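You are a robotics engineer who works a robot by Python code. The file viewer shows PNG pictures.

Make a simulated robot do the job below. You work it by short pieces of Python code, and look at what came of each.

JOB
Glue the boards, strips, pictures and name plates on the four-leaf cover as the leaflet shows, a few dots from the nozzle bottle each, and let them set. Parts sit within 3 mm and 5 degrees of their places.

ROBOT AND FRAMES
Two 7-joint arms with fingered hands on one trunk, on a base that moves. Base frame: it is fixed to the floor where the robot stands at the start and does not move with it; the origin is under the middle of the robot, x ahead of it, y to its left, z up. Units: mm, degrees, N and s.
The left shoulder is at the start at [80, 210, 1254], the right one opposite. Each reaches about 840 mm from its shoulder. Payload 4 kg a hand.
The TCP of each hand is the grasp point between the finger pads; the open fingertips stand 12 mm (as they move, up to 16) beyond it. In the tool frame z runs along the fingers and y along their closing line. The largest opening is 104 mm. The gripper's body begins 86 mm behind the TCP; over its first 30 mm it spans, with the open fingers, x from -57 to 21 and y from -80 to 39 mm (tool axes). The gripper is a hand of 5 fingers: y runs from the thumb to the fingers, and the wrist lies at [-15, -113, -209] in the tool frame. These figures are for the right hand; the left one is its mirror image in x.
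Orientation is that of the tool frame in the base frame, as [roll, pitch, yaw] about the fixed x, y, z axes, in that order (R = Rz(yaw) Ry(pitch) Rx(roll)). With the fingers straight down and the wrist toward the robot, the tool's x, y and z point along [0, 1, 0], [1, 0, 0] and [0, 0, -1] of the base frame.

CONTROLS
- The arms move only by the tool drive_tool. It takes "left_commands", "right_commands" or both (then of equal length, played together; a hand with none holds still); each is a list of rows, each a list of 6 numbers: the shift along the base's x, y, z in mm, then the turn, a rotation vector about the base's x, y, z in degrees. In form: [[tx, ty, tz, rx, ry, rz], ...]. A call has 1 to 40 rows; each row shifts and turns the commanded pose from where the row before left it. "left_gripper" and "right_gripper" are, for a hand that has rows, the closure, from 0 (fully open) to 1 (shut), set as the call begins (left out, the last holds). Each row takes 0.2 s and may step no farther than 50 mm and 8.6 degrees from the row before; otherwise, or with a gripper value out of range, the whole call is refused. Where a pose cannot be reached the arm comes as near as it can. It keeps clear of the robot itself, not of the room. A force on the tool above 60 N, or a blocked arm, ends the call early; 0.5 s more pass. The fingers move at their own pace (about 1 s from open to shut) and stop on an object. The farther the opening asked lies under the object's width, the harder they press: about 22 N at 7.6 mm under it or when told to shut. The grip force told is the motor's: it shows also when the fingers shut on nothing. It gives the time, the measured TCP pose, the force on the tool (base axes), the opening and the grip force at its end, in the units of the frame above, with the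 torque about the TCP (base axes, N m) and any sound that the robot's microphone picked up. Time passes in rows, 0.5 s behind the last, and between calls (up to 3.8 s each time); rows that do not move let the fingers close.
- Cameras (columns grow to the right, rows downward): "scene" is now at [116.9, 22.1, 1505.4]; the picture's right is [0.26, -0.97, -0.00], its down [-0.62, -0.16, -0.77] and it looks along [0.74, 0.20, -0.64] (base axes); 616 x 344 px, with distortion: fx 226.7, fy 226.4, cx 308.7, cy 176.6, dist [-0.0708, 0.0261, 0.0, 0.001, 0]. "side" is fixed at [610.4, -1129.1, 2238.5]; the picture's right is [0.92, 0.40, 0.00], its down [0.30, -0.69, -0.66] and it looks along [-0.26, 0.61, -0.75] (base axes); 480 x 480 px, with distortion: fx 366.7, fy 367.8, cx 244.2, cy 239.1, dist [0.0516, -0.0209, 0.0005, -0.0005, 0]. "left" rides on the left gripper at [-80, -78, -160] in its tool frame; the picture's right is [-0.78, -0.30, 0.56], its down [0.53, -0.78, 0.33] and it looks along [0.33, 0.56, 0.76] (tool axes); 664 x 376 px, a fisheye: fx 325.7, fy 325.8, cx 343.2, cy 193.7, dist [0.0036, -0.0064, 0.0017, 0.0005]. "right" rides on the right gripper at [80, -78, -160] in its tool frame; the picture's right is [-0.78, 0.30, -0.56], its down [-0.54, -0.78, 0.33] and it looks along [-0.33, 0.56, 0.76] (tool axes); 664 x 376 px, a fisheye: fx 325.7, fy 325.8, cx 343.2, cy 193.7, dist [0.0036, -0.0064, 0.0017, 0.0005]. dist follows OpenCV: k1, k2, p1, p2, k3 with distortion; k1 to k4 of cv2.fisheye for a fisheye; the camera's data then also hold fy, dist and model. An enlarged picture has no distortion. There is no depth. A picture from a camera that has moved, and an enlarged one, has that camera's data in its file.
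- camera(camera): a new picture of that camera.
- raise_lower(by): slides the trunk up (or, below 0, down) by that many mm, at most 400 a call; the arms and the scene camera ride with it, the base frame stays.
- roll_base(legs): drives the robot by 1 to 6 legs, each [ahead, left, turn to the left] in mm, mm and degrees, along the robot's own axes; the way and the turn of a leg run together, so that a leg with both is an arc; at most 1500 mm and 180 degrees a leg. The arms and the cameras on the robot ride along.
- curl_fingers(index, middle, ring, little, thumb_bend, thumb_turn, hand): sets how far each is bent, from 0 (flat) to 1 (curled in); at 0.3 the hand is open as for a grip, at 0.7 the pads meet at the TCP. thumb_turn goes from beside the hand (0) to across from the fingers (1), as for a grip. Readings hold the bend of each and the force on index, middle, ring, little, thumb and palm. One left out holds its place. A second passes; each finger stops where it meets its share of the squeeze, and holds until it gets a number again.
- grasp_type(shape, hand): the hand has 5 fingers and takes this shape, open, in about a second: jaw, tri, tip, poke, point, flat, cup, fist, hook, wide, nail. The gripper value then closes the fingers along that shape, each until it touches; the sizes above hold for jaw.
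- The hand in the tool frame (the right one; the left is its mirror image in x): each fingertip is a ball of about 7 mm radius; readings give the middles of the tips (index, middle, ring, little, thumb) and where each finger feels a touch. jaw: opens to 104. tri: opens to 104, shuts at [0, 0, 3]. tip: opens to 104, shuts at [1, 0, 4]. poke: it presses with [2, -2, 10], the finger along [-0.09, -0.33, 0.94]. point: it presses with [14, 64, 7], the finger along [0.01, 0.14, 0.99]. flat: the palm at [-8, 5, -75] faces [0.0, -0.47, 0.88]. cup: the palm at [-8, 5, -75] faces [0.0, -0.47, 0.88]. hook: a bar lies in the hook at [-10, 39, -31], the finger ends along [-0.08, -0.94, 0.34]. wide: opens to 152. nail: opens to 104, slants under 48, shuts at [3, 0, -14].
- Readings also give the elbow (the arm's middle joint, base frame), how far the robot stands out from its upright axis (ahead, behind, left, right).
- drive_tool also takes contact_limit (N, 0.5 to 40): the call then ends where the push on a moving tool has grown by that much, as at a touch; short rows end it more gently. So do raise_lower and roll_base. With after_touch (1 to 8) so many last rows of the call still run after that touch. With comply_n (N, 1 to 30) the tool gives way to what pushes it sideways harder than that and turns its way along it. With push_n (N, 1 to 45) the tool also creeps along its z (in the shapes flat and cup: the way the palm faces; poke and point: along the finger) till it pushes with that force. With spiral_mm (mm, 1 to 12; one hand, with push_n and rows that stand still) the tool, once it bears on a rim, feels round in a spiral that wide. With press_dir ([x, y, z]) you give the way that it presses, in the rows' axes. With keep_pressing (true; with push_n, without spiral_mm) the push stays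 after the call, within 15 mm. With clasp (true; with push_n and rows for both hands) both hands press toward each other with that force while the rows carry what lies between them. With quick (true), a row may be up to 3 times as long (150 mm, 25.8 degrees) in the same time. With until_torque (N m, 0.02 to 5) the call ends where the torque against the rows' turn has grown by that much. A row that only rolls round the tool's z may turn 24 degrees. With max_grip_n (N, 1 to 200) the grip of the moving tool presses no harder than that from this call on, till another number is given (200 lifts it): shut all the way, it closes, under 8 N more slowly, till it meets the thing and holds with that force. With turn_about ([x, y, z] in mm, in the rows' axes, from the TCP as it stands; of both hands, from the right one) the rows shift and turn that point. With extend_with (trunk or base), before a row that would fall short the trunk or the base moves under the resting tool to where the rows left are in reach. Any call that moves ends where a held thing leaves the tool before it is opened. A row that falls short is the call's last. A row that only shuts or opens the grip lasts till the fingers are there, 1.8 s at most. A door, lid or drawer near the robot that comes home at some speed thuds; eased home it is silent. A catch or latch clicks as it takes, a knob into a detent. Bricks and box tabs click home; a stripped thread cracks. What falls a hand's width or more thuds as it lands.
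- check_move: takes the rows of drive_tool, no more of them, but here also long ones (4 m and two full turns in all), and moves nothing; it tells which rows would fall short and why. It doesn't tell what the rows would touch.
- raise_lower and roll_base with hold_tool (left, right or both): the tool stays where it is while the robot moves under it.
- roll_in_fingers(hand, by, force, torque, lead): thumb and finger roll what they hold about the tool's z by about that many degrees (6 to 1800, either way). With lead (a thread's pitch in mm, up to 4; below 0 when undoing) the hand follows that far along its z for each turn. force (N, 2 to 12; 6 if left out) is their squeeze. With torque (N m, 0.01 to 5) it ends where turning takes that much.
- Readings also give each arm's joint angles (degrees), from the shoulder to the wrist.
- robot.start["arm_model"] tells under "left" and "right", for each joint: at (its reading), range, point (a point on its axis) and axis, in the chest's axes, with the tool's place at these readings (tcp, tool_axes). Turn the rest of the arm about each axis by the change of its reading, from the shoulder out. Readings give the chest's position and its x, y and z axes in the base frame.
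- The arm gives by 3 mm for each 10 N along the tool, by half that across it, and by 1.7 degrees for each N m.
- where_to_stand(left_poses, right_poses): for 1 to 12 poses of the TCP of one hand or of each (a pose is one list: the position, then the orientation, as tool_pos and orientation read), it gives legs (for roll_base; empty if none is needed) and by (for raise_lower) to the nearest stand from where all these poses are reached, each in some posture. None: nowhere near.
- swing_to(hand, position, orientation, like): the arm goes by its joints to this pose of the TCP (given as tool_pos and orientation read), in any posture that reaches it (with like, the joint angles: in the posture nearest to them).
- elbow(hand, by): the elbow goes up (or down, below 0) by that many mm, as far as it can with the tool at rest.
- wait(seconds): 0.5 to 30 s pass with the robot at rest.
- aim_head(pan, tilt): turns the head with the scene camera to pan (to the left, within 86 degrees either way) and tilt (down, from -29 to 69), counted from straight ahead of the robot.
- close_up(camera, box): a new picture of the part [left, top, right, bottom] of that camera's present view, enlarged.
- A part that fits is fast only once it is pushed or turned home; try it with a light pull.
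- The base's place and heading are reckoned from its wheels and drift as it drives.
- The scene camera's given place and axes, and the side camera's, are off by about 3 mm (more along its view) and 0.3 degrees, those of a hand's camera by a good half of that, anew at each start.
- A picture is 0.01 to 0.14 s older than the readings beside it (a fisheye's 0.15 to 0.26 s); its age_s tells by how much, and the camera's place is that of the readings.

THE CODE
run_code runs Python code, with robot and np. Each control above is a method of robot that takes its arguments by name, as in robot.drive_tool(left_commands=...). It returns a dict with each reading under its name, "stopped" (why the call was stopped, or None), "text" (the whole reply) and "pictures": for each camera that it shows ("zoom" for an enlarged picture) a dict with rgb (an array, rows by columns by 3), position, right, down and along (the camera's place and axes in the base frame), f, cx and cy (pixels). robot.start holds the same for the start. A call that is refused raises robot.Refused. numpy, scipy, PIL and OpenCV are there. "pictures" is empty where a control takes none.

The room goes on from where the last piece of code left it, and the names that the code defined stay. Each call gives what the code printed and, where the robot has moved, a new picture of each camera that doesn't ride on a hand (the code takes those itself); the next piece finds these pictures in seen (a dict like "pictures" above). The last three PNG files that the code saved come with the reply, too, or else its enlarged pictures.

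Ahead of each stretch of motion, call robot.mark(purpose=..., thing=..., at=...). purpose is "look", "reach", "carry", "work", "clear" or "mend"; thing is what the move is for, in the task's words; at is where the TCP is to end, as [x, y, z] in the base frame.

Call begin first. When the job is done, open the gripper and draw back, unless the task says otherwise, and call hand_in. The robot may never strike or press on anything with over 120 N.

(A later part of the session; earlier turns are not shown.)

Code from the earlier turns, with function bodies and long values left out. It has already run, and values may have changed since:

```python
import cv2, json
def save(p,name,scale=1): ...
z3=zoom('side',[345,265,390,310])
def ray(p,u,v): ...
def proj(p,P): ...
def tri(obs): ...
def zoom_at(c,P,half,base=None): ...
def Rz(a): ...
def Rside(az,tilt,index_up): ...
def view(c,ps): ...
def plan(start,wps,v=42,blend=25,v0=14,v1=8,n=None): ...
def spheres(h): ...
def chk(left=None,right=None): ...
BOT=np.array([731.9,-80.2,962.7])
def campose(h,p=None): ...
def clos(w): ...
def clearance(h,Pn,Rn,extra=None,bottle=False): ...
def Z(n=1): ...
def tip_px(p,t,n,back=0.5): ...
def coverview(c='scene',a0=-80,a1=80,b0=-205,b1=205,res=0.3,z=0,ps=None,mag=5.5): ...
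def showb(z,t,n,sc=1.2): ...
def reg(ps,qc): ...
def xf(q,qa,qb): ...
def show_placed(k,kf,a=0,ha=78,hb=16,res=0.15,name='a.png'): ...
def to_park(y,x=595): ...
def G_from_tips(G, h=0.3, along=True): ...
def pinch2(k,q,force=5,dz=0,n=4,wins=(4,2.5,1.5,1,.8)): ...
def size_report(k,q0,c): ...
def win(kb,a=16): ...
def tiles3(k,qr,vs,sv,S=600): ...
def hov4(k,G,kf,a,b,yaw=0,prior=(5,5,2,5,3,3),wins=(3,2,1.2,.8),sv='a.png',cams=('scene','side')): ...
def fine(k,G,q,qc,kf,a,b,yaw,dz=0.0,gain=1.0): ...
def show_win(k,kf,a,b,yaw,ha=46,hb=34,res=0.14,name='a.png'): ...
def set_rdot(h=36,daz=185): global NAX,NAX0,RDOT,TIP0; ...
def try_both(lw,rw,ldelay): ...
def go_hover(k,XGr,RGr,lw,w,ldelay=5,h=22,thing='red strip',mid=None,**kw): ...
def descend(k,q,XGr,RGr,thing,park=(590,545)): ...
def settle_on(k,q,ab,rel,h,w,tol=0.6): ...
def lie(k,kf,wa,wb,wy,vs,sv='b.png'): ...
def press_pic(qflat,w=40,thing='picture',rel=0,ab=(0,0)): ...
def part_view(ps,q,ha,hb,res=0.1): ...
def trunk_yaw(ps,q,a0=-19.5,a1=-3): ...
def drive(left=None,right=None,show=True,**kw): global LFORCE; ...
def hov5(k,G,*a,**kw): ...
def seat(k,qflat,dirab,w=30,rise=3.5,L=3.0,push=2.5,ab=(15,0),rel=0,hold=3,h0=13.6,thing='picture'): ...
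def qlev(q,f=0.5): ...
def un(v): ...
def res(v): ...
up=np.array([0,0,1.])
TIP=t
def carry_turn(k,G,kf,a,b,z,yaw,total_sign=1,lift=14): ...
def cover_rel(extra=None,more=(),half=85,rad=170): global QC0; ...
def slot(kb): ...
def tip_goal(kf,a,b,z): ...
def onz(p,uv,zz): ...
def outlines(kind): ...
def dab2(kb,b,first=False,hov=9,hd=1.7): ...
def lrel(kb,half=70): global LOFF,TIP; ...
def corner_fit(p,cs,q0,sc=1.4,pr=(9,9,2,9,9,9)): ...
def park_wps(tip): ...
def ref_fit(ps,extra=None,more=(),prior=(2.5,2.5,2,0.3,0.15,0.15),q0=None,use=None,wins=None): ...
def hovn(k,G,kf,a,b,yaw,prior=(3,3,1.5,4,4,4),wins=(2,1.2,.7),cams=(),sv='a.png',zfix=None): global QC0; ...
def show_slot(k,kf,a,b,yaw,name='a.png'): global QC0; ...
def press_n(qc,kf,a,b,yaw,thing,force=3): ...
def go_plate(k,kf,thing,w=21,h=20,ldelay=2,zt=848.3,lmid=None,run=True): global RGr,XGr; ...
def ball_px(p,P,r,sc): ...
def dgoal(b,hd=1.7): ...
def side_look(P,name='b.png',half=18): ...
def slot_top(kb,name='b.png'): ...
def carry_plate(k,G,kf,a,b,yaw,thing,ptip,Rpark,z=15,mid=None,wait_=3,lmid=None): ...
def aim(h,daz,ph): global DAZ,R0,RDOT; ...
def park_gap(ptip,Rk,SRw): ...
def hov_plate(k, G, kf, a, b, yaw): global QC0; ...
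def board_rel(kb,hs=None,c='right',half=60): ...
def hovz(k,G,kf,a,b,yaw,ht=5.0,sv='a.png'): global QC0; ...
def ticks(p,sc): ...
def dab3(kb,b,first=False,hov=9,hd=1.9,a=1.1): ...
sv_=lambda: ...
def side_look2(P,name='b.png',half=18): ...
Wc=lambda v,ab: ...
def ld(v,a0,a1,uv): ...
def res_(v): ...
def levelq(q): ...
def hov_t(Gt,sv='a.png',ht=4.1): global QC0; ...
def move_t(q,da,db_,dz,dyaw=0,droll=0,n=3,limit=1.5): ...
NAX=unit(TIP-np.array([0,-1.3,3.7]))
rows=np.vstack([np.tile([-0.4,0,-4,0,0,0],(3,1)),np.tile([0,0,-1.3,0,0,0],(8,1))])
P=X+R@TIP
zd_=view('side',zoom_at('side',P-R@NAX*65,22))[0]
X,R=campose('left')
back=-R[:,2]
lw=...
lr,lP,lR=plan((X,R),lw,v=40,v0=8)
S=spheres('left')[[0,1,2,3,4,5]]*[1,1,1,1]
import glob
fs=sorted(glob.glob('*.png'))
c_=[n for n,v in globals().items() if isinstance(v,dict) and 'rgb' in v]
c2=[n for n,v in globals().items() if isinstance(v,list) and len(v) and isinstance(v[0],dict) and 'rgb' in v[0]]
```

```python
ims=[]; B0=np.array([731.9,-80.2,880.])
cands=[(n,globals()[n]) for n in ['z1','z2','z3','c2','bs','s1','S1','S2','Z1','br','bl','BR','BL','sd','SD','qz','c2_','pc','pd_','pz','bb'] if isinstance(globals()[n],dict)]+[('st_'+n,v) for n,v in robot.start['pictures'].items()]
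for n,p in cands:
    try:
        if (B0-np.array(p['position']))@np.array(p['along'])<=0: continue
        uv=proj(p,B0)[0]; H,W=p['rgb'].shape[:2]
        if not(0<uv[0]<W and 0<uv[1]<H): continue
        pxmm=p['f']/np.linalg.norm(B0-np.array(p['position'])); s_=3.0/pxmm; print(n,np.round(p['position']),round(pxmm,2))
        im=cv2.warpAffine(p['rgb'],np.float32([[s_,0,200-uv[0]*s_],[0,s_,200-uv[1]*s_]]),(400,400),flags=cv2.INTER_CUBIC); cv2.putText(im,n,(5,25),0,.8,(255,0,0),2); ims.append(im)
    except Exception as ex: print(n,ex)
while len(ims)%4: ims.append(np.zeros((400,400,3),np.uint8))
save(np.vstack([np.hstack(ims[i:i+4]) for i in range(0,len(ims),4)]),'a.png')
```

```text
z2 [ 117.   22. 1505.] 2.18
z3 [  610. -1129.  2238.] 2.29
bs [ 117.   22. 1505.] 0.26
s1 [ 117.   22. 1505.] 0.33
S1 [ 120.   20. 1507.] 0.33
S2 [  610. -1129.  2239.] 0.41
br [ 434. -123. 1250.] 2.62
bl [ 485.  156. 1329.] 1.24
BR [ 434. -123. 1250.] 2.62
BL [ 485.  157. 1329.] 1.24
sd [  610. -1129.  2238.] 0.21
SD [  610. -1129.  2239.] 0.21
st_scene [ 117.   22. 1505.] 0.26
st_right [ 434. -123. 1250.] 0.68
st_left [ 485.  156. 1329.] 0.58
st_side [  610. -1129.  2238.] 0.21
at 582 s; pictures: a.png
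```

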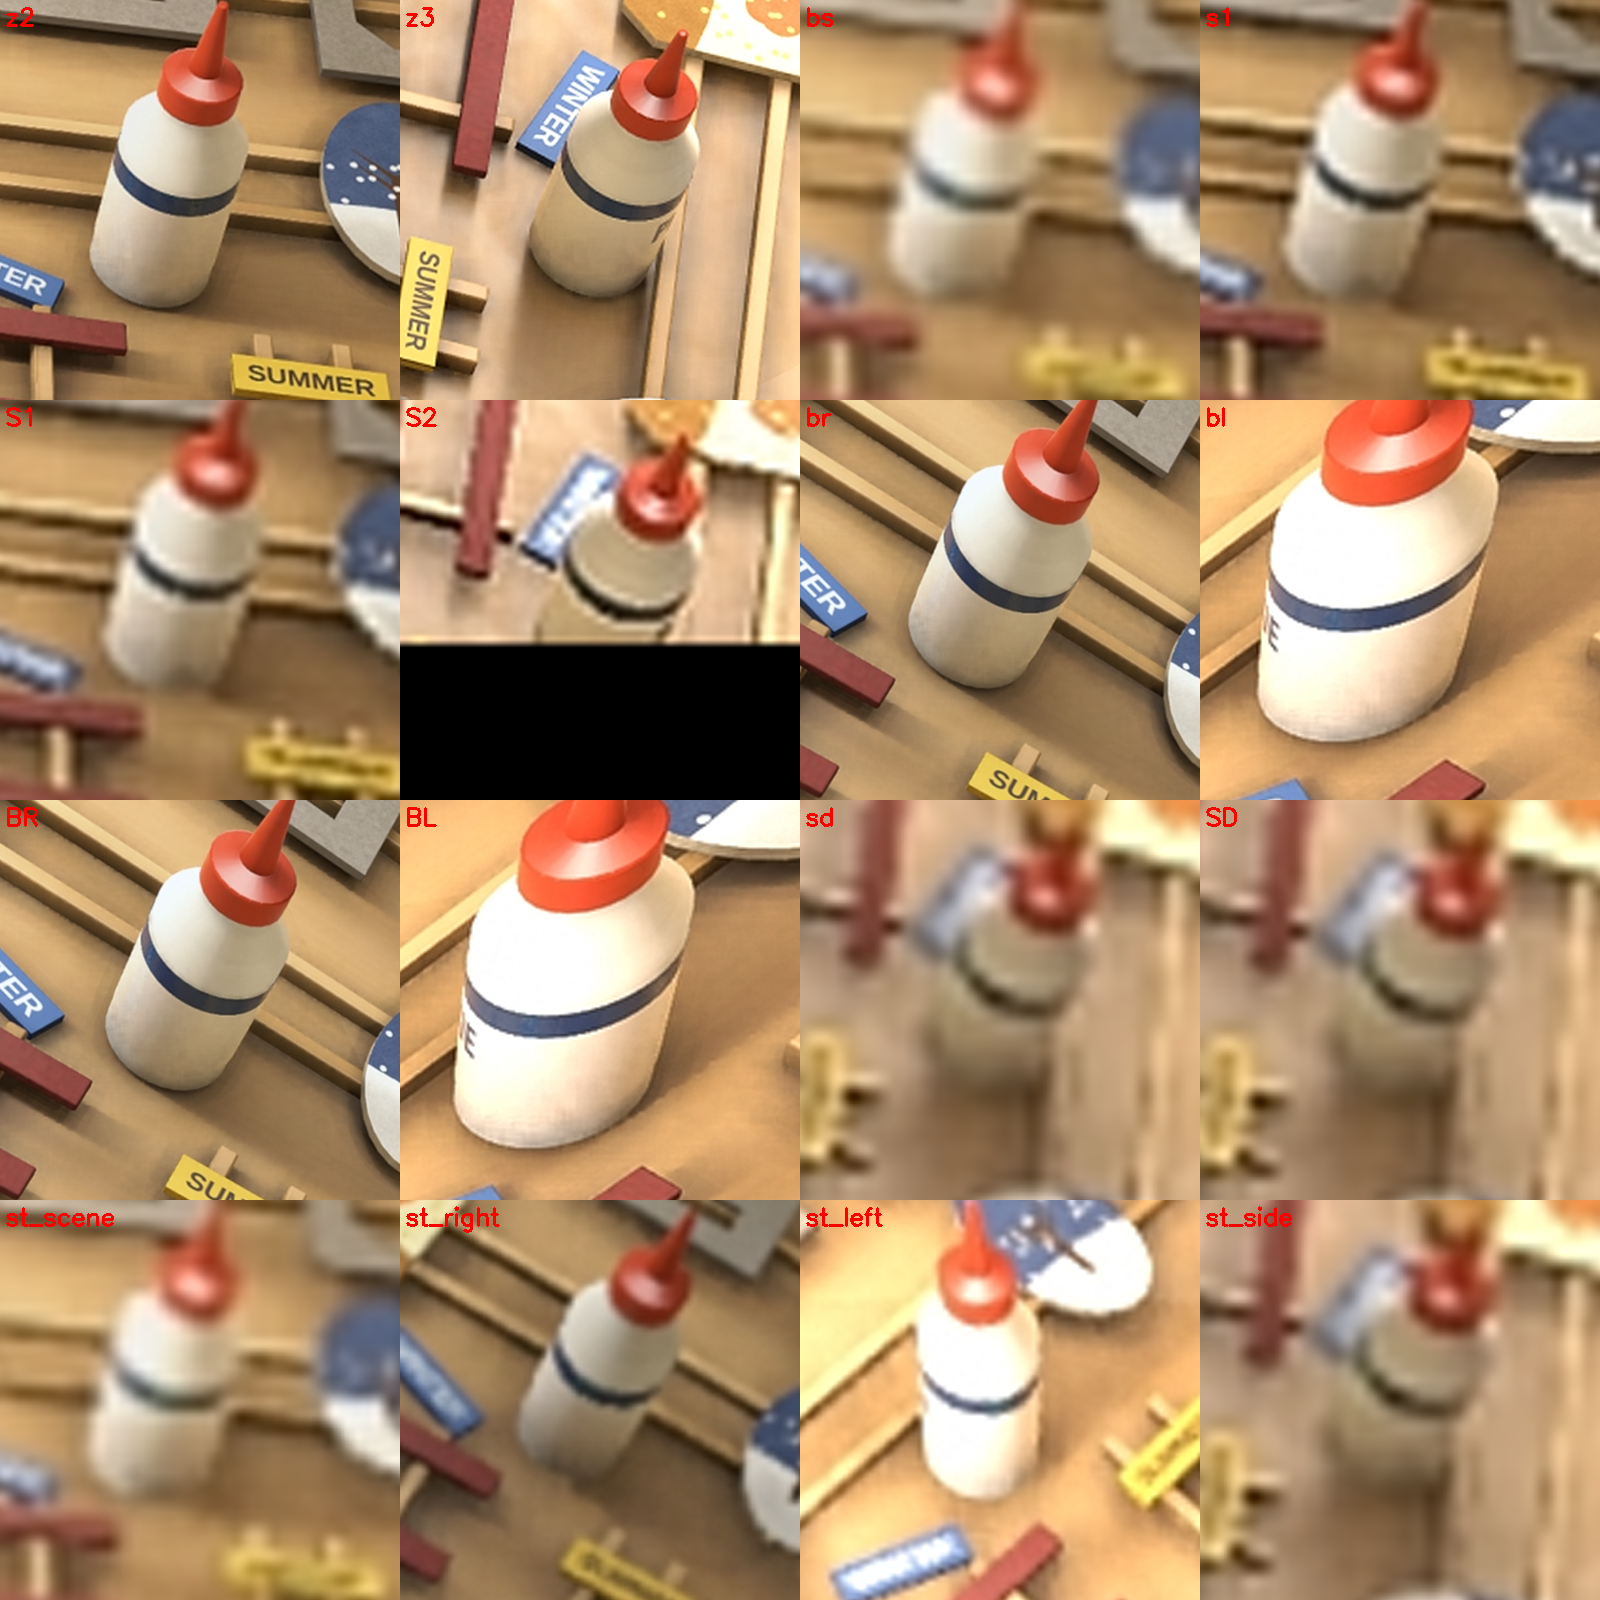

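```python
def cyl_az(p,uv,ax,r=19.3):
    o,d=ray(p,*uv); oc=o[:2]-ax; A=d[:2]@d[:2]; B=2*oc@d[:2]; C=oc@oc-r*r; t=(-B-np.sqrt(max(B*B-4*A*C,0)))/(2*A); W=o+d*t; return np.degrees(np.arctan2(*(W[:2]-ax)[::-1])),W[2]
def unwrap(p,tip):
    A=np.radians(np.arange(-180,20,.25)); zz=np.arange(60,10,-.1); W=np.stack(np.broadcast_arrays(tip[0]+19.3*np.cos(A)[None],tip[1]+19.3*np.sin(A)[None],tip[2]-117.7+zz[:,None]),-1); uv=proj(p,W.reshape(-1,3)).reshape(len(zz),len(A),2).astype(np.float32)
    im=cv2.remap(p['rgb'],uv[...,0],uv[...,1],cv2.INTER_CUBIC)
    for a in range(-180,20,20): cv2.putText(im,str(a),(int((a+180)*4),20),0,.5,(255,0,0),1); cv2.line(im,(int((a+180)*4),0),(int((a+180)*4),30),(255,0,0),1)
    return im
def tip_side(p,P): o,d=ray(p,*tip_px(p,P,up)); return o+d*(P[2]-o[2])/d[2]
t0=tip_side(z3,BOT); t1=tip_side(zd_,np.array([723,-80,962.7])); print(t0,t1)
save(np.vstack([unwrap(z3,t0),unwrap(zd_,t1)]),'a.png',1.2)
X,R=campose('left'); zs=[view(c,zoom_at(c,t1,h))[0] for c,h in(('left',45),('scene',20),('side',12))]; Pt,e=tri([(p,*tip_px(p,t1,up)) for p in zs]); print(Pt,e,(Pt-[0,0,73]-X)@R)
def about(Pc,deg,n,dz=0):
    X_=[Pc+Rz(deg*i/n)@(X-Pc)+[0,0,dz*i/n] for i in range(n+1)]; return np.c_[np.diff(X_,axis=0),np.zeros((n,2)),np.full(n,deg/n)]
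rows=about(Pt,-42,7,1.5); rows2=about(Pt,14,3); print(chk(rows).split('\nleft finger')[0][:300],'|',chk(rows2).split('\nleft finger')[0][:300])
```

```text
[735.   -75.29 962.7 ] [722.35 -80.43 962.7 ]
[722.84 -79.49 962.22] [0.5, 0.5, 0.2] [-0.7  -1.04  2.67]
left hand would fall short: row 7 (row 7: joint 1 at its end (1 is at the shoulder); short by 0.0 mm and 5.0 degrees; another posture of the arm reaches the last pose; with extend_with the robot looks for a place from which the rows are in reach) | every row is in reach
at 582 s; pictures: scene, side, a.png
```

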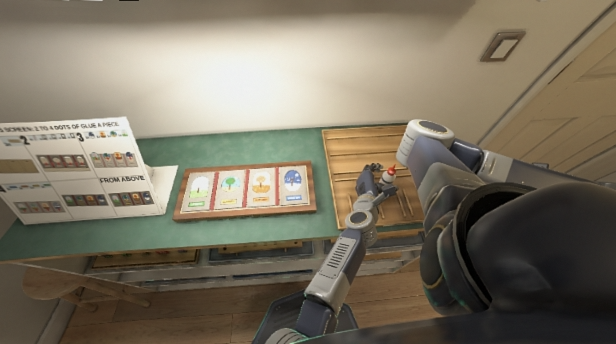

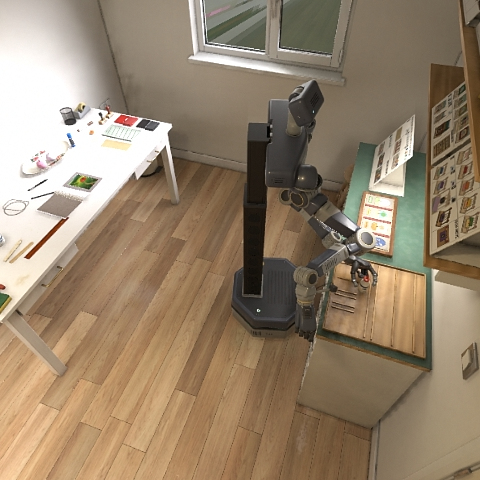

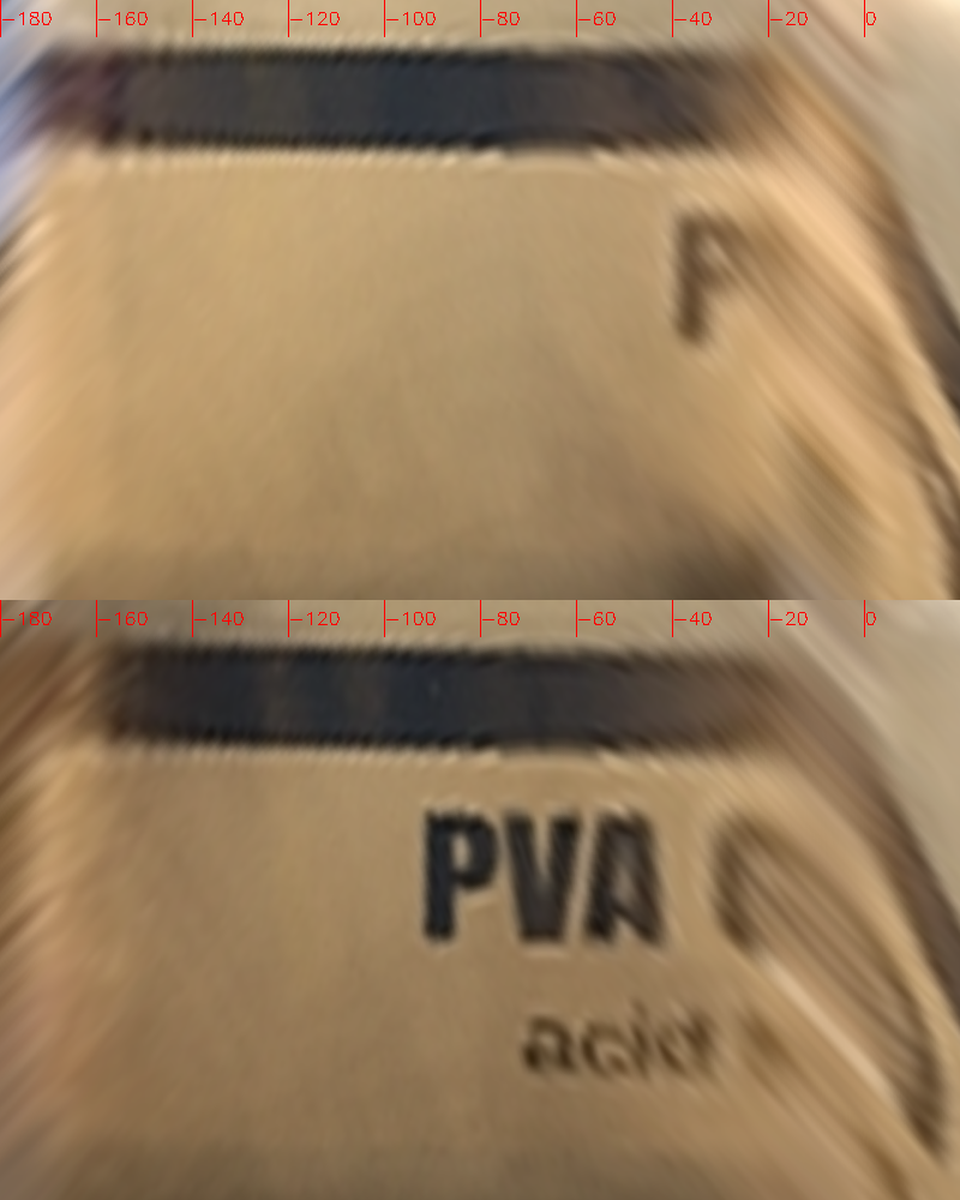

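```python
def arc(X0,Pc,deg,n,dz=0):
    s=np.linspace(0,1,n+1); s=s*s*(3-2*s)*.5+s*.5; X_=np.array([Pc+Rz(deg*t)@(X0-Pc)+[0,0,dz*t] for t in s]); return np.c_[np.diff(X_,axis=0),np.zeros((n,2)),deg*np.diff(s)],X_[-1]
for pre,tot in ((-20,42),(-25,45),(-28,44),(-15,45),(-10,45)):
    r1,X1=arc(X,Pt,pre,5,1.0); r2,X2=arc(X1,Pt,tot,8,0); print(pre,tot,chk(np.vstack([r1,[[0,0,3,0,0,0]],r2,[[0,0,-3,0,0,0]]])).split('\nleft finger')[0][:260])
```

```text
-20 42 every row is in reach
-25 45 every row is in reach
-28 44 every row is in reach
-15 45 every row is in reach
-10 45 left hand would fall short: row 14 (row 14: joint 4 at its end (1 is at the shoulder); short by 1.0 mm and 3.0 degrees; the last pose is in reach with the trunk moved by -50.0 mm; with extend_with the robot looks for a place from which the rows are in reach)
at 582 s; pictures: scene, side
```

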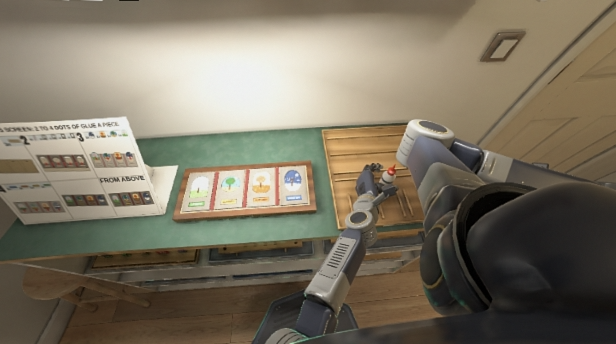

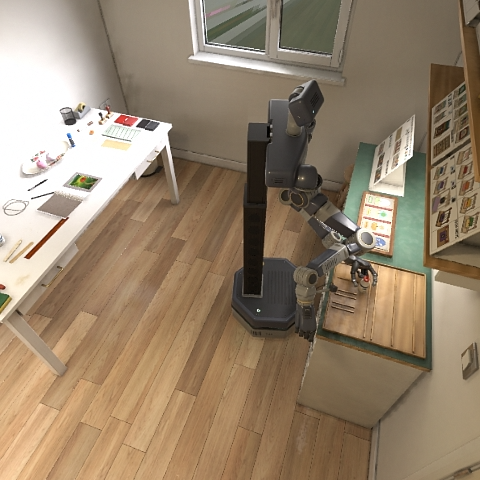

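```python
r1,X1=arc(X,Pt,-24,5,1.0)
robot.mark(purpose='mend',thing='nozzle bottle',at=[float(v) for v in X1])
r=drive(left=np.vstack([r1,Z(2)]),show=False); print(r['left_tool_pos'],r['left_mean force'],r['left_finger forces'],r['left_joint angles'])
X,R=campose('left'); zs=[view(c,zoom_at(c,Pt,h))[0] for c,h in(('left',45),('scene',20),('side',12))]; P2,e=tri([(p,*tip_px(p,Pt,up)) for p in zs]); g_=(P2-[0,0,72]-X)@R; print(P2,e,g_)
if abs(g_[1]+1)<2.5 and abs(g_[2]-2.9)<2.5:
    d=R@(g_-[g_[0],-1,2.7]); d[2]=0; r=drive(left=np.vstack([np.r_[d,0,0,0] if np.linalg.norm(d)>1 else np.zeros(6),Z(8)]),left_gripper=1.0,max_grip_n=7)
save(view('side',zoom_at('side',Pt-[0,0,65],22))[0]['rgb'],'b.png',1.8)
```

```text
[725.7, -76.8, 891.2] [-0.09, -0.2, 0.24] [0.1, 0.0, 0.0, 0.0, 0.1, 0.0] [95.4, -50.0, -102.5, 47.0, 30.3, -28.6, -19.0]
[722.67 -79.48 962.9 ] [0.6, 0.4, 0.9] [-1.25 -0.69  2.08]
t=587.3 stop=None
 l [725.9, -76.9, 891.4] [179.1, 64.4, 93.0] F[0.6, 0.5, -0.6] w=33.9 gf=6.5 ff=[3.0, 3.0, 0.0, 0.1, 6.1, 0.1] q=[95, -50, -102, 47, 30, -28, -19]
 r [561.4, -427.4, 939.5] [-179.8, 0.1, 25.1] F[-0.4, 0.1, 0.3] w=20.2 gf=0.0 ff=[0.0, 0.0, 0.0, 0.0, 0.1, 0.0] q=[37, 67, 91, 99, -37, -70, -56]
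 left_mean force: [0.04, -0.03, 0.18] | left_touch: [[-8.1, 16.7, 3.2], [7.9, 17.4, 4.7], -, -, [-0.1, -21.1, 3.0]] | right_mean force: [0.0, 0.03, 0.03] | left joints allow a turn about the tool's z of: [30.0, -70.0]
at 587 s; pictures: scene, side, b.png
```

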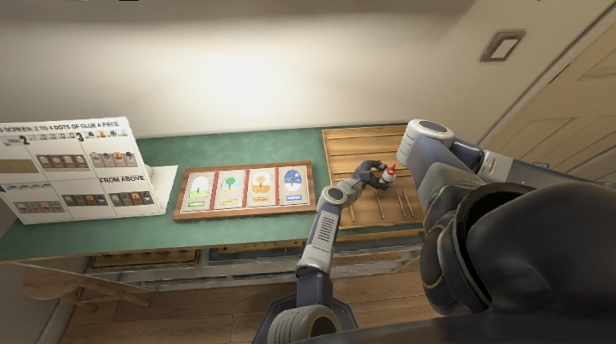

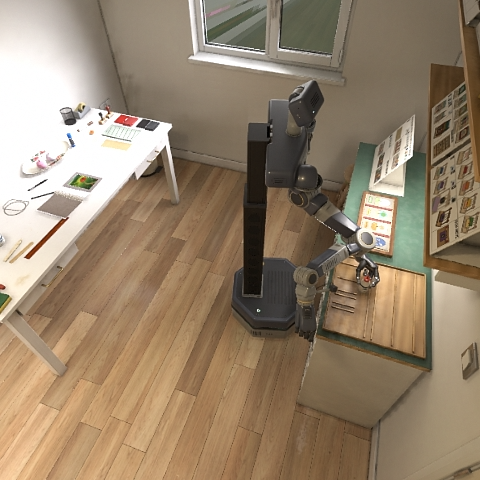

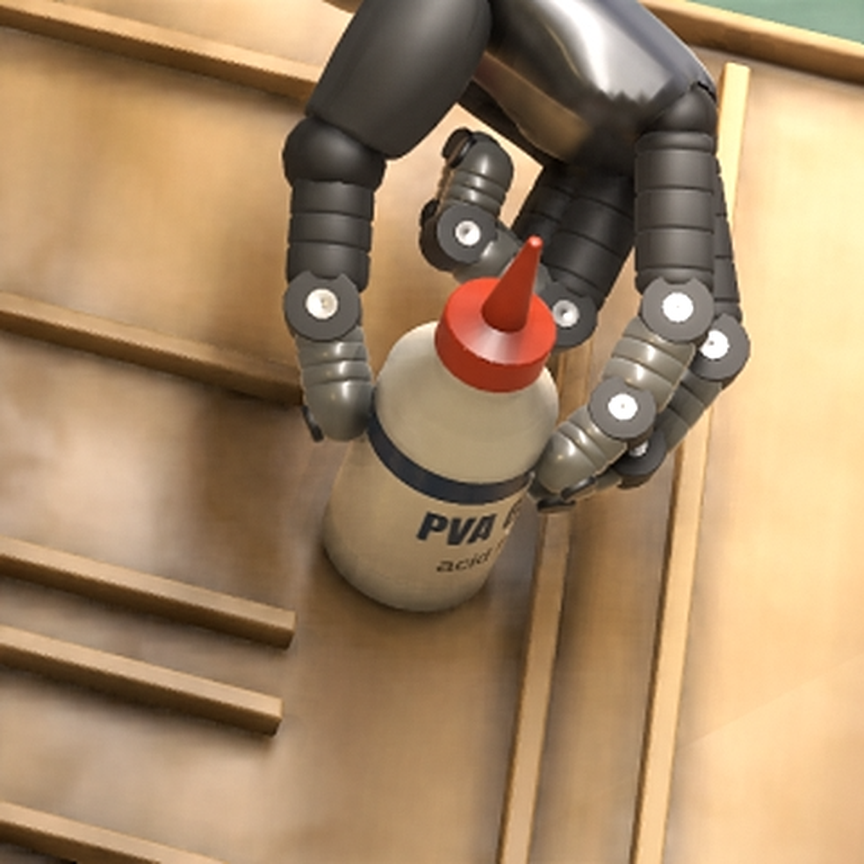

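```python
X,R=campose('left'); Pc=P2+[1,0,0]; r2,X2=arc(X,Pc,44,8,0); r2[0,2]+=1
rows=np.vstack([[[0,0,3,0,0,0]],r2,Z(1)]); assert chk(np.vstack([rows,[[0,0,-5,0,0,0]]])).startswith('every')
robot.mark(purpose='mend',thing='nozzle bottle',at=[float(v) for v in X2])
r=drive(left=rows,show=False); print(r['stopped'],r['left_tool_pos'],r['left_joint angles'])
r=drive(left=np.tile([0,0,-1.2,0,0,0],(7,1)),contact_limit=1.5)
zd_=view('side',zoom_at('side',Pt-[0,0,65],22))[0]; t1=tip_side(zd_,np.array([723,-80,962.7])); print(t1); save(showb(zd_,t1,up,1.8),'b.png')
```

```text
None [723.7, -77.9, 895.2] [85.0, -56.9, -100.7, 30.9, 29.8, 37.3, -4.2]
t=591.5 stop=stopped in row 6 (left hand): the force on the tool changed by as much as was asked; the commanded pose now lies on the row's line, as far along as the tool got
 l [723.4, -78.2, 892.3] [179.1, 64.5, 137.3] F[-0.5, -0.3, 1.1] w=33.7 gf=7.1 ff=[3.3, 3.0, 0.0, 0.1, 6.5, 0.0] q=[86, -57, -101, 30, 29, 38, -3]
 r [561.3, -427.5, 939.4] [-179.8, 0.1, 25.1] F[0.1, -0.2, 0.1] w=20.2 gf=0.1 ff=[0.1, 0.0, 0.1, 0.1, 0.0, 0.1] q=[37, 67, 91, 99, -37, -70, -56]
 left_touch: [[-8.9, 16.3, 2.7], [8.6, 17.4, 5.4], -, -, [-0.5, -21.6, 3.6]] | left joints allow a turn about the tool's z of: [90.0, -70.0] | stopped in row 6 (left hand): the force on the tool changed by as much as was asked; the commanded pose now lies on the row's line, as far along as the tool got
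[724.66 -81.02 962.7 ]
at 592 s; pictures: scene, side, b.png
```

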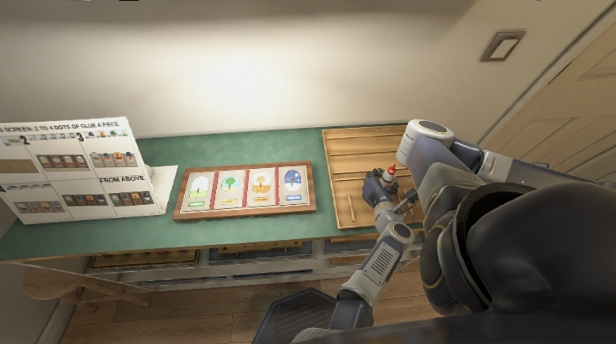

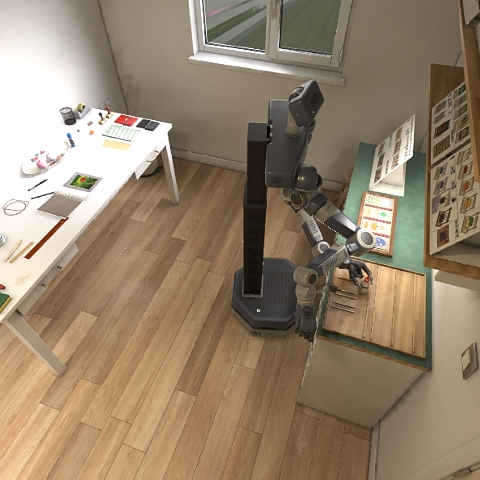

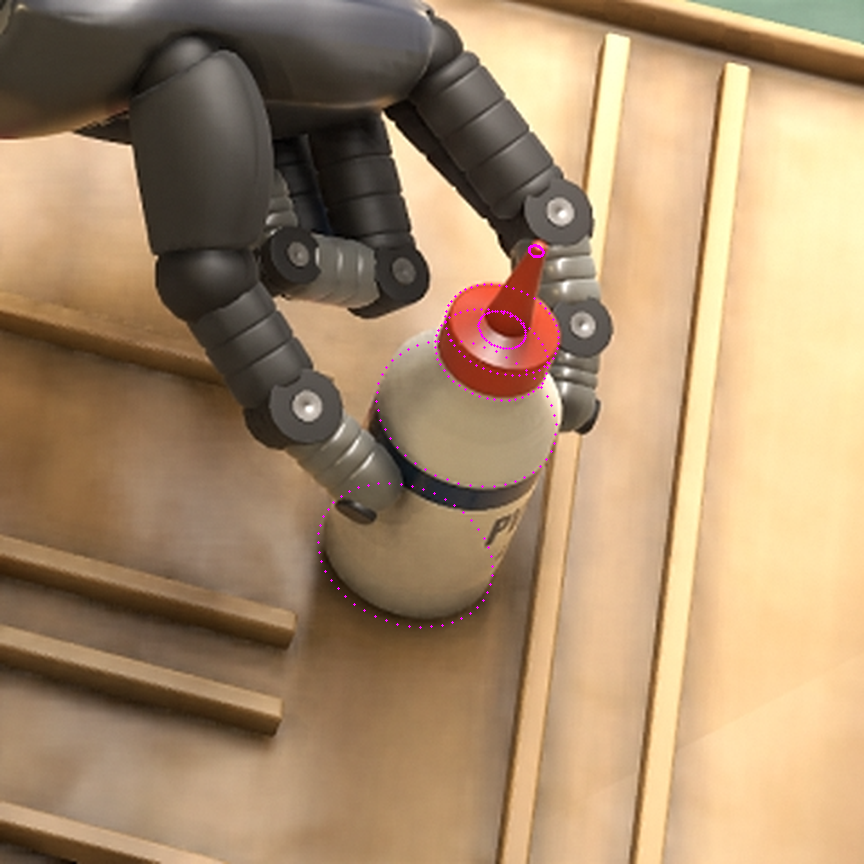

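```python
import inspect
X,R=campose('left'); print(X,R)
back=-R[:,2]
lw=[(X+back*45+[0,0,8],None),(X+back*95+[0,0,45],None),(np.array([585,330,1010.]),Rside(-30,30,True)),(np.array([520,520,1020.]),Rside(-10,30,True))]
lr,lP,lR=plan((X,R),lw,v=40,v0=8)
print(len(lr)); print(np.round(lP))
```

```text
[723.   -77.06 890.84] [[-0.32  0.67  0.67]
 [ 0.29  0.74 -0.6 ]
 [-0.9   0.01 -0.43]]
20
[[ 723.  -77.  891.]
 [ 714.  -69.  899.]
 [ 696.  -53.  917.]
 [ 677.  -36.  945.]
 [ 661.  -17.  972.]
 [ 651.   19.  981.]
 [ 643.   56.  984.]
 [ 635.   93.  988.]
 [ 627.  130.  991.]
 [ 619.  167.  995.]
 [ 612.  204.  998.]
 [ 604.  242. 1002.]
 [ 596.  279. 1005.]
 [ 588.  316. 1009.]
 [ 577.  352. 1011.]
 [ 565.  388. 1013.]
 [ 553.  424. 1015.]
 [ 541.  460. 1017.]
 [ 531.  488. 1018.]
 [ 524.  509. 1019.]
 [ 520.  520. 1020.]]
at 592 s; pictures: none, as the robot has not moved
```

```python
BOT=np.array([723.5,-80.,850.])
print(clearance('left',lP,lR))
print(clearance('left',lP[3:],lR[3:],bottle=True))
print(chk(left=lr))
ps=zoom_at('side',Pt-[0,0,65],22); view('side',ps)
```

```text
{'bench': (17, 0, 6), 'tray': (0, 0, 6)}
{}
every row is in reach
left fingertips at the last pose, as now bent (base frame): [[531.0, 539.0, 1026.0], [523.0, 540.0, 1010.0], [450.0, 526.0, 1031.0], [440.0, 527.0, 1023.0], [518.0, 492.0, 1019.0]]
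at 592 s; pictures: scene, side, 4233_zoom.png
```

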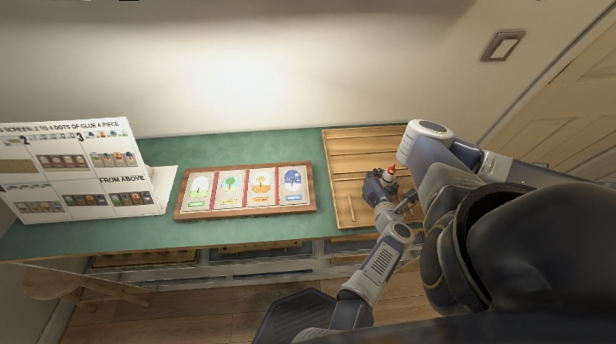

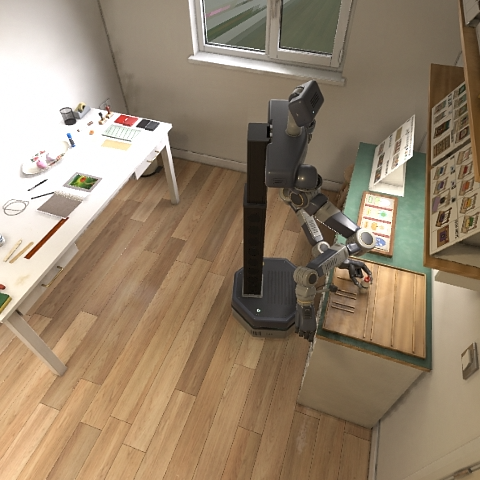

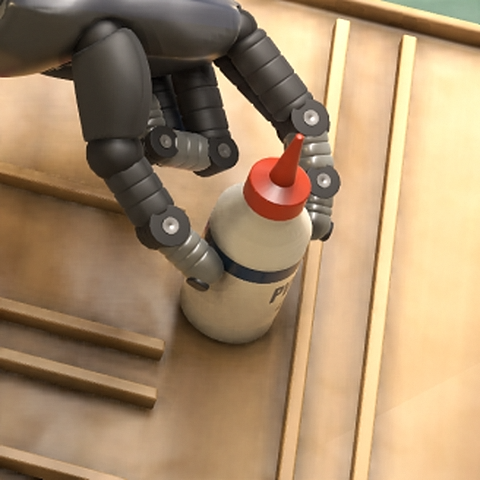

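```python
robot.mark(purpose='clear',thing='nozzle bottle',at=[520,520,1020])
r=drive(left=Z(4),left_gripper=clos(66))
ps=zoom_at('side',Pt-[0,0,65],22); view('side',ps)
```

```text
t=593.5 stop=None
 l [723.1, -77.9, 892.2] [179.1, 64.5, 137.3] F[0.3, -0.4, -0.8] w=64.8 gf=0.0 ff=[0.0, 0.0, 0.1, 0.0, 0.0, 0.0] q=[86, -57, -101, 30, 29, 38, -3]
 r [561.4, -427.4, 939.5] [-179.8, 0.1, 25.1] F[-1.0, -0.1, -0.6] w=20.2 gf=0.1 ff=[0.1, 0.0, 0.0, 0.0, 0.1, 0.0] q=[37, 67, 91, 99, -37, -70, -56]
 left_mean force: [0.01, -0.2, 0.35] | right_mean force: [-0.17, -0.18, -0.09] | left joints allow a turn about the tool's z of: [90.0, -70.0]
at 594 s; pictures: scene, side, 4237_zoom.png
```

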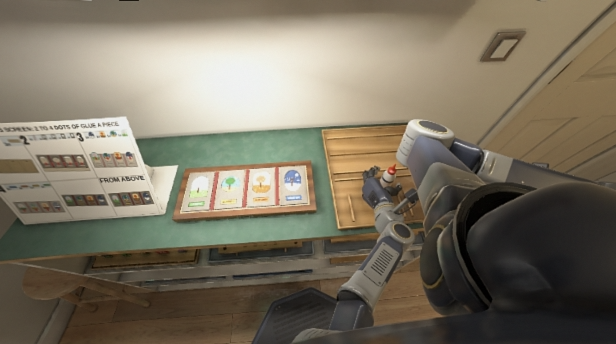

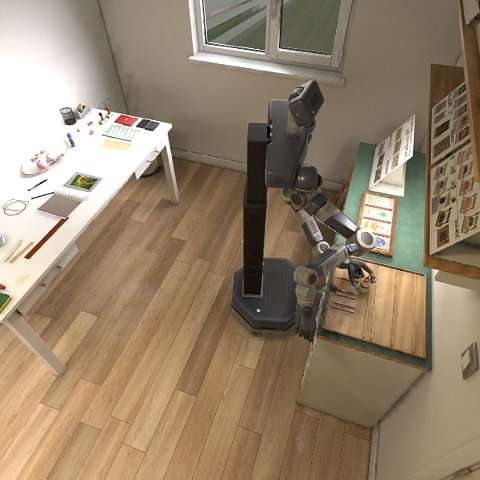

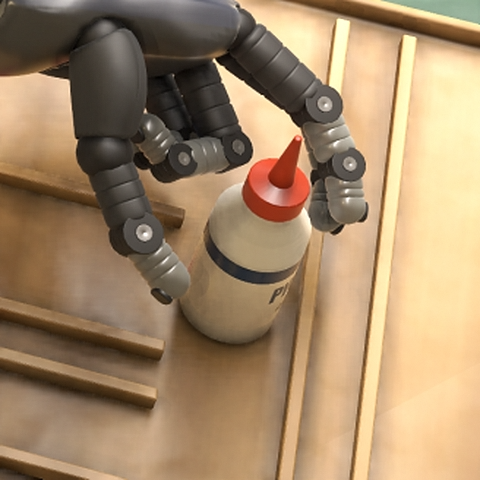

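```python
X,R=campose('left')
back=-R[:,2]
lw=[(X+back*45+[0,0,8],None),(X+back*95+[0,0,45],None),(np.array([585,330,1010.]),Rside(-30,30,True)),(np.array([520,520,1020.]),Rside(-10,30,True))]
lr,lP,lR=plan((X,R),lw,v=40,v0=8)
print(clearance('left',lP,lR), clearance('left',lP,lR,bottle=True))
robot.mark(purpose='clear',thing='nozzle bottle',at=[520,520,1020])
r=drive(left=lr,right=Z(len(lr)),right_gripper=0)
ps=zoom_at('side',Pt-[0,0,65],22); view('side',ps)
```

```text
{'bench': (17, 0, 6), 'tray': (0, 0, 6)} {'bench': (17, 0, 6), 'tray': (0, 0, 6), 'bottle': (0, 0, 2)}
t=599.5 stop=None
 l [520.9, 518.6, 1019.0] [180.0, 60.0, 169.7] F[-0.5, -0.1, 0.1] w=64.8 gf=0.0 ff=[0.0, 0.1, 0.0, 0.0, 0.0, 0.0] q=[93, 72, -144, 139, 145, 70, -10]
 r [561.5, -427.2, 938.2] [-179.8, 0.1, 25.1] F[-0.1, -0.6, -0.2] w=95.7 gf=0.0 ff=[0.0, 0.1, 0.0, 0.0, 0.0, 0.0] q=[38, 66, 92, 98, -36, -69, -56]
 left joints allow a turn about the tool's z of: [0.0, -10.0] | right joints allow a turn about the tool's z of: [180.0, -150.0]
at 600 s; pictures: scene, side, 4242_zoom.png
```

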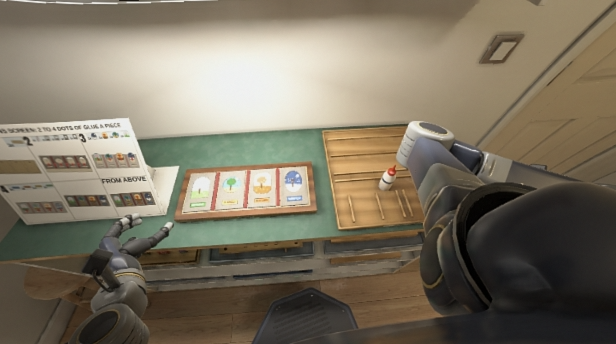

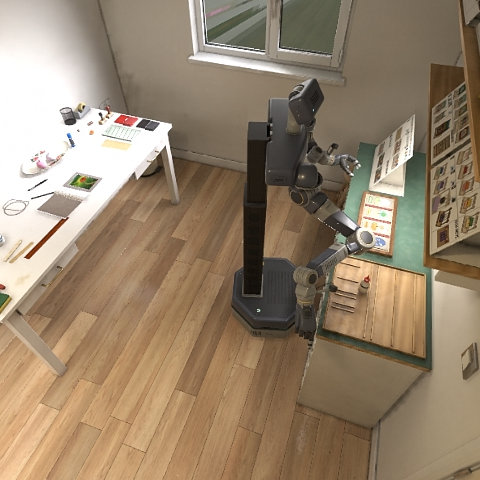

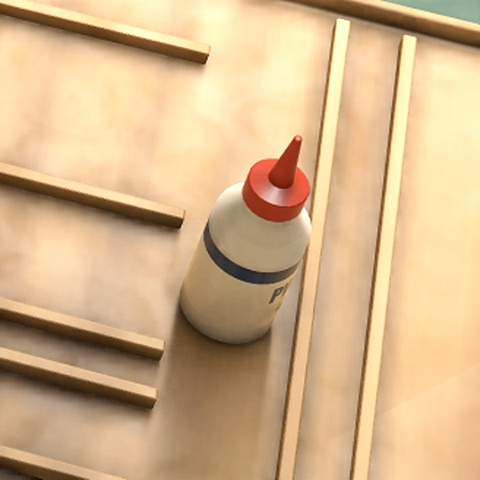

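```python
z=robot.close_up(camera='scene',box=[0,112,170,226])
from PIL import Image
Image.fromarray(z['pictures']['zoom']['rgb']).save('leaf_final.png')
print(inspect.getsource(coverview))
im=coverview('scene',-85,85,-215,215,0.35)
print(type(im))
```

```text
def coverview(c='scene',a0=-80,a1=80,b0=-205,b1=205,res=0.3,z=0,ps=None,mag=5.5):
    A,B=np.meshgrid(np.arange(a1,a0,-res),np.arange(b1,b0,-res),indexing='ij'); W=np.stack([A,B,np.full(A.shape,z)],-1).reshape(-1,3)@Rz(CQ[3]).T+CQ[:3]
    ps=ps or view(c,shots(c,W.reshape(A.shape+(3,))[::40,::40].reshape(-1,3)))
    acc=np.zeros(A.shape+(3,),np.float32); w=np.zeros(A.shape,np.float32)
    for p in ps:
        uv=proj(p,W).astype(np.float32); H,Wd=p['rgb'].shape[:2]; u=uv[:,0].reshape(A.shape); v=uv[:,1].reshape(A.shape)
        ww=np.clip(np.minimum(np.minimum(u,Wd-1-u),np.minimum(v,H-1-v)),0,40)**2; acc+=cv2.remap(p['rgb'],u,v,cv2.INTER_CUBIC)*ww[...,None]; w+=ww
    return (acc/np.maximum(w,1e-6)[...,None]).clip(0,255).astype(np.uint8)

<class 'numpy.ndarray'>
at 602 s; pictures: leaf_final.png
```

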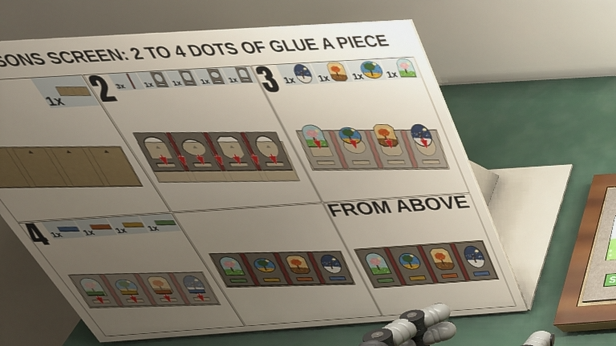

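```python
for i in range(6):
    r=robot.wait(seconds=30)
print(r['text'][:300])
im=coverview('scene',-85,85,-215,215,0.35)
Image.fromarray(im).save('cover_final.png')
```

```text
clock: 783.9
left_tool_pos: [520.9, 518.5, 1019.1]
left_orientation: [-179.8, 60.0, 169.9]
left_wrist_force: [-0.1, 0.4, -0.4]
left_mean force: [0.01, 0.04, 0.01]
left_torque: [0.01, 0.03, -0.01]
left_grip_width: 64.8
left_finger_force: 0.0
left_shape: tri
left_bend: [0.45, 0.45, 0.95, 0.96, 0.45, 0
at 784 s; pictures: scene, side, cover_final.png
```

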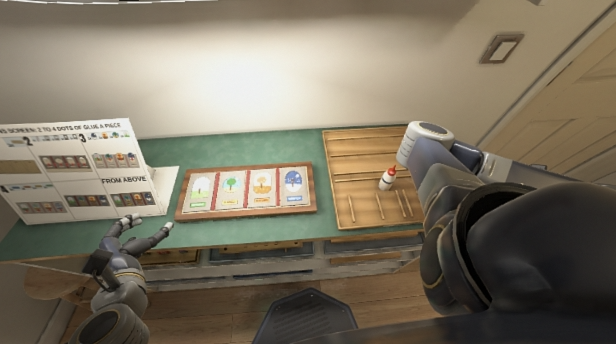

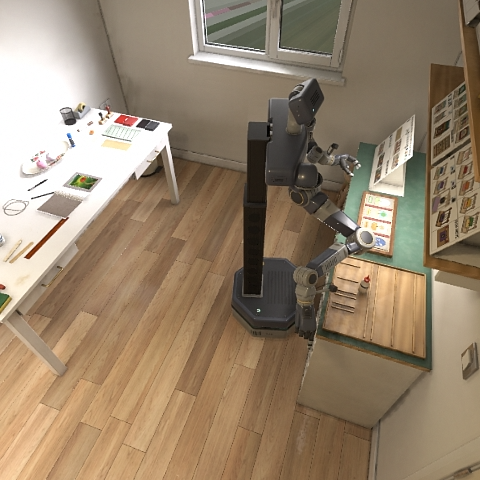

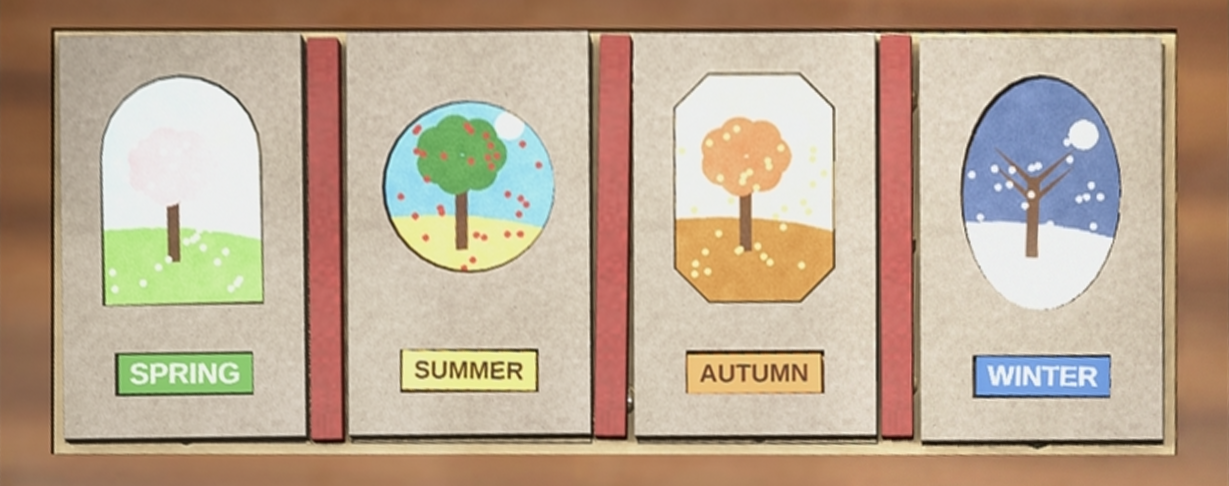

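```python
robot.mark(purpose='clear',thing='nozzle bottle',at=[521,519,1019])
r=drive(left=Z(1),left_gripper=0)
im=coverview('side',-85,85,-215,215,0.35)
Image.fromarray(im).save('cover_final_side.png')
```

```text
t=785.0 stop=None
 l [520.9, 518.5, 1019.1] [-179.8, 60.0, 169.9] F[0.5, 0.3, 0.3] w=98.9 gf=0.1 ff=[0.1, 0.0, 0.0, 0.1, 0.0, 0.1] q=[93, 72, -144, 140, 145, 70, -10]
 r [561.5, -427.3, 938.2] [-179.8, 0.1, 25.1] F[0.0, -0.7, -0.3] w=95.8 gf=0.0 ff=[0.0, 0.1, 0.1, 0.0, 0.0, 0.0] q=[38, 66, 92, 98, -36, -69, -56]
 left_mean force: [-0.32, 0.22, -0.06] | right_mean force: [-0.41, -0.11, -0.28] | left joints allow a turn about the tool's z of: [0.0, -10.0]
at 785 s; pictures: scene, side, cover_final_side.png
```

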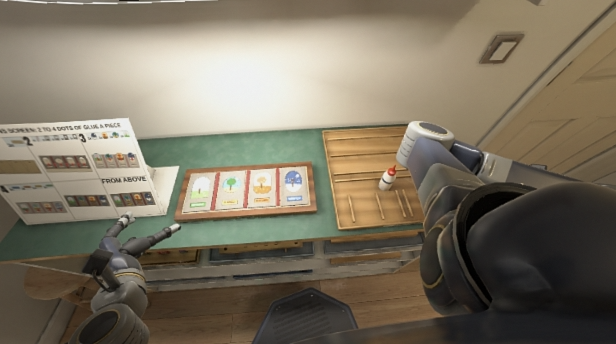

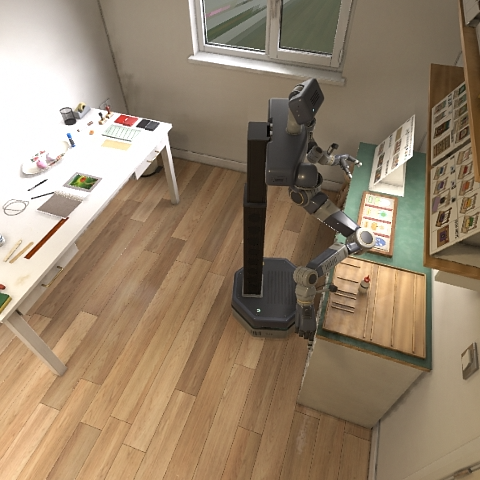

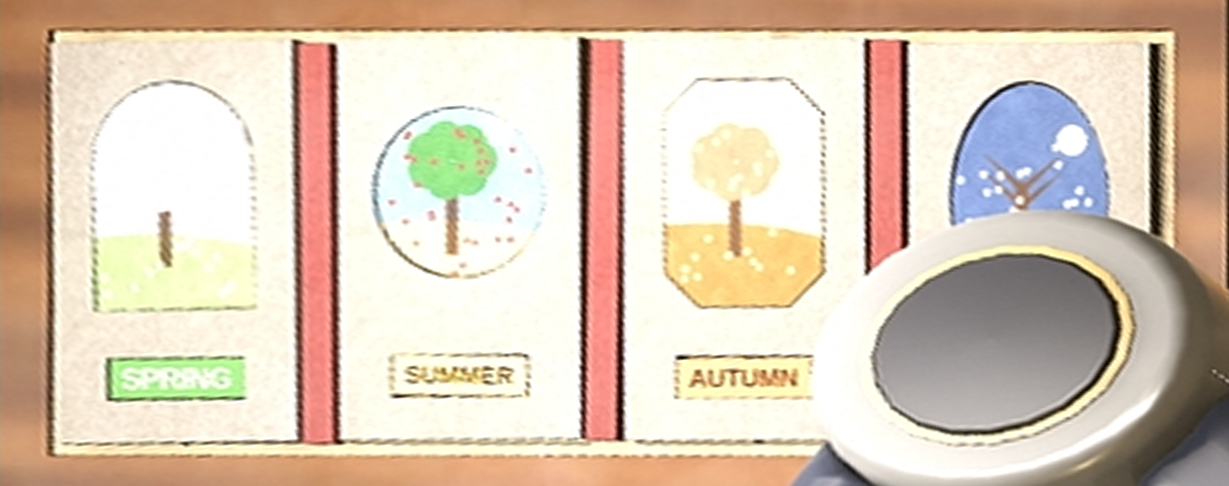

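Request:
hand_in()

```text
Handed in.
```

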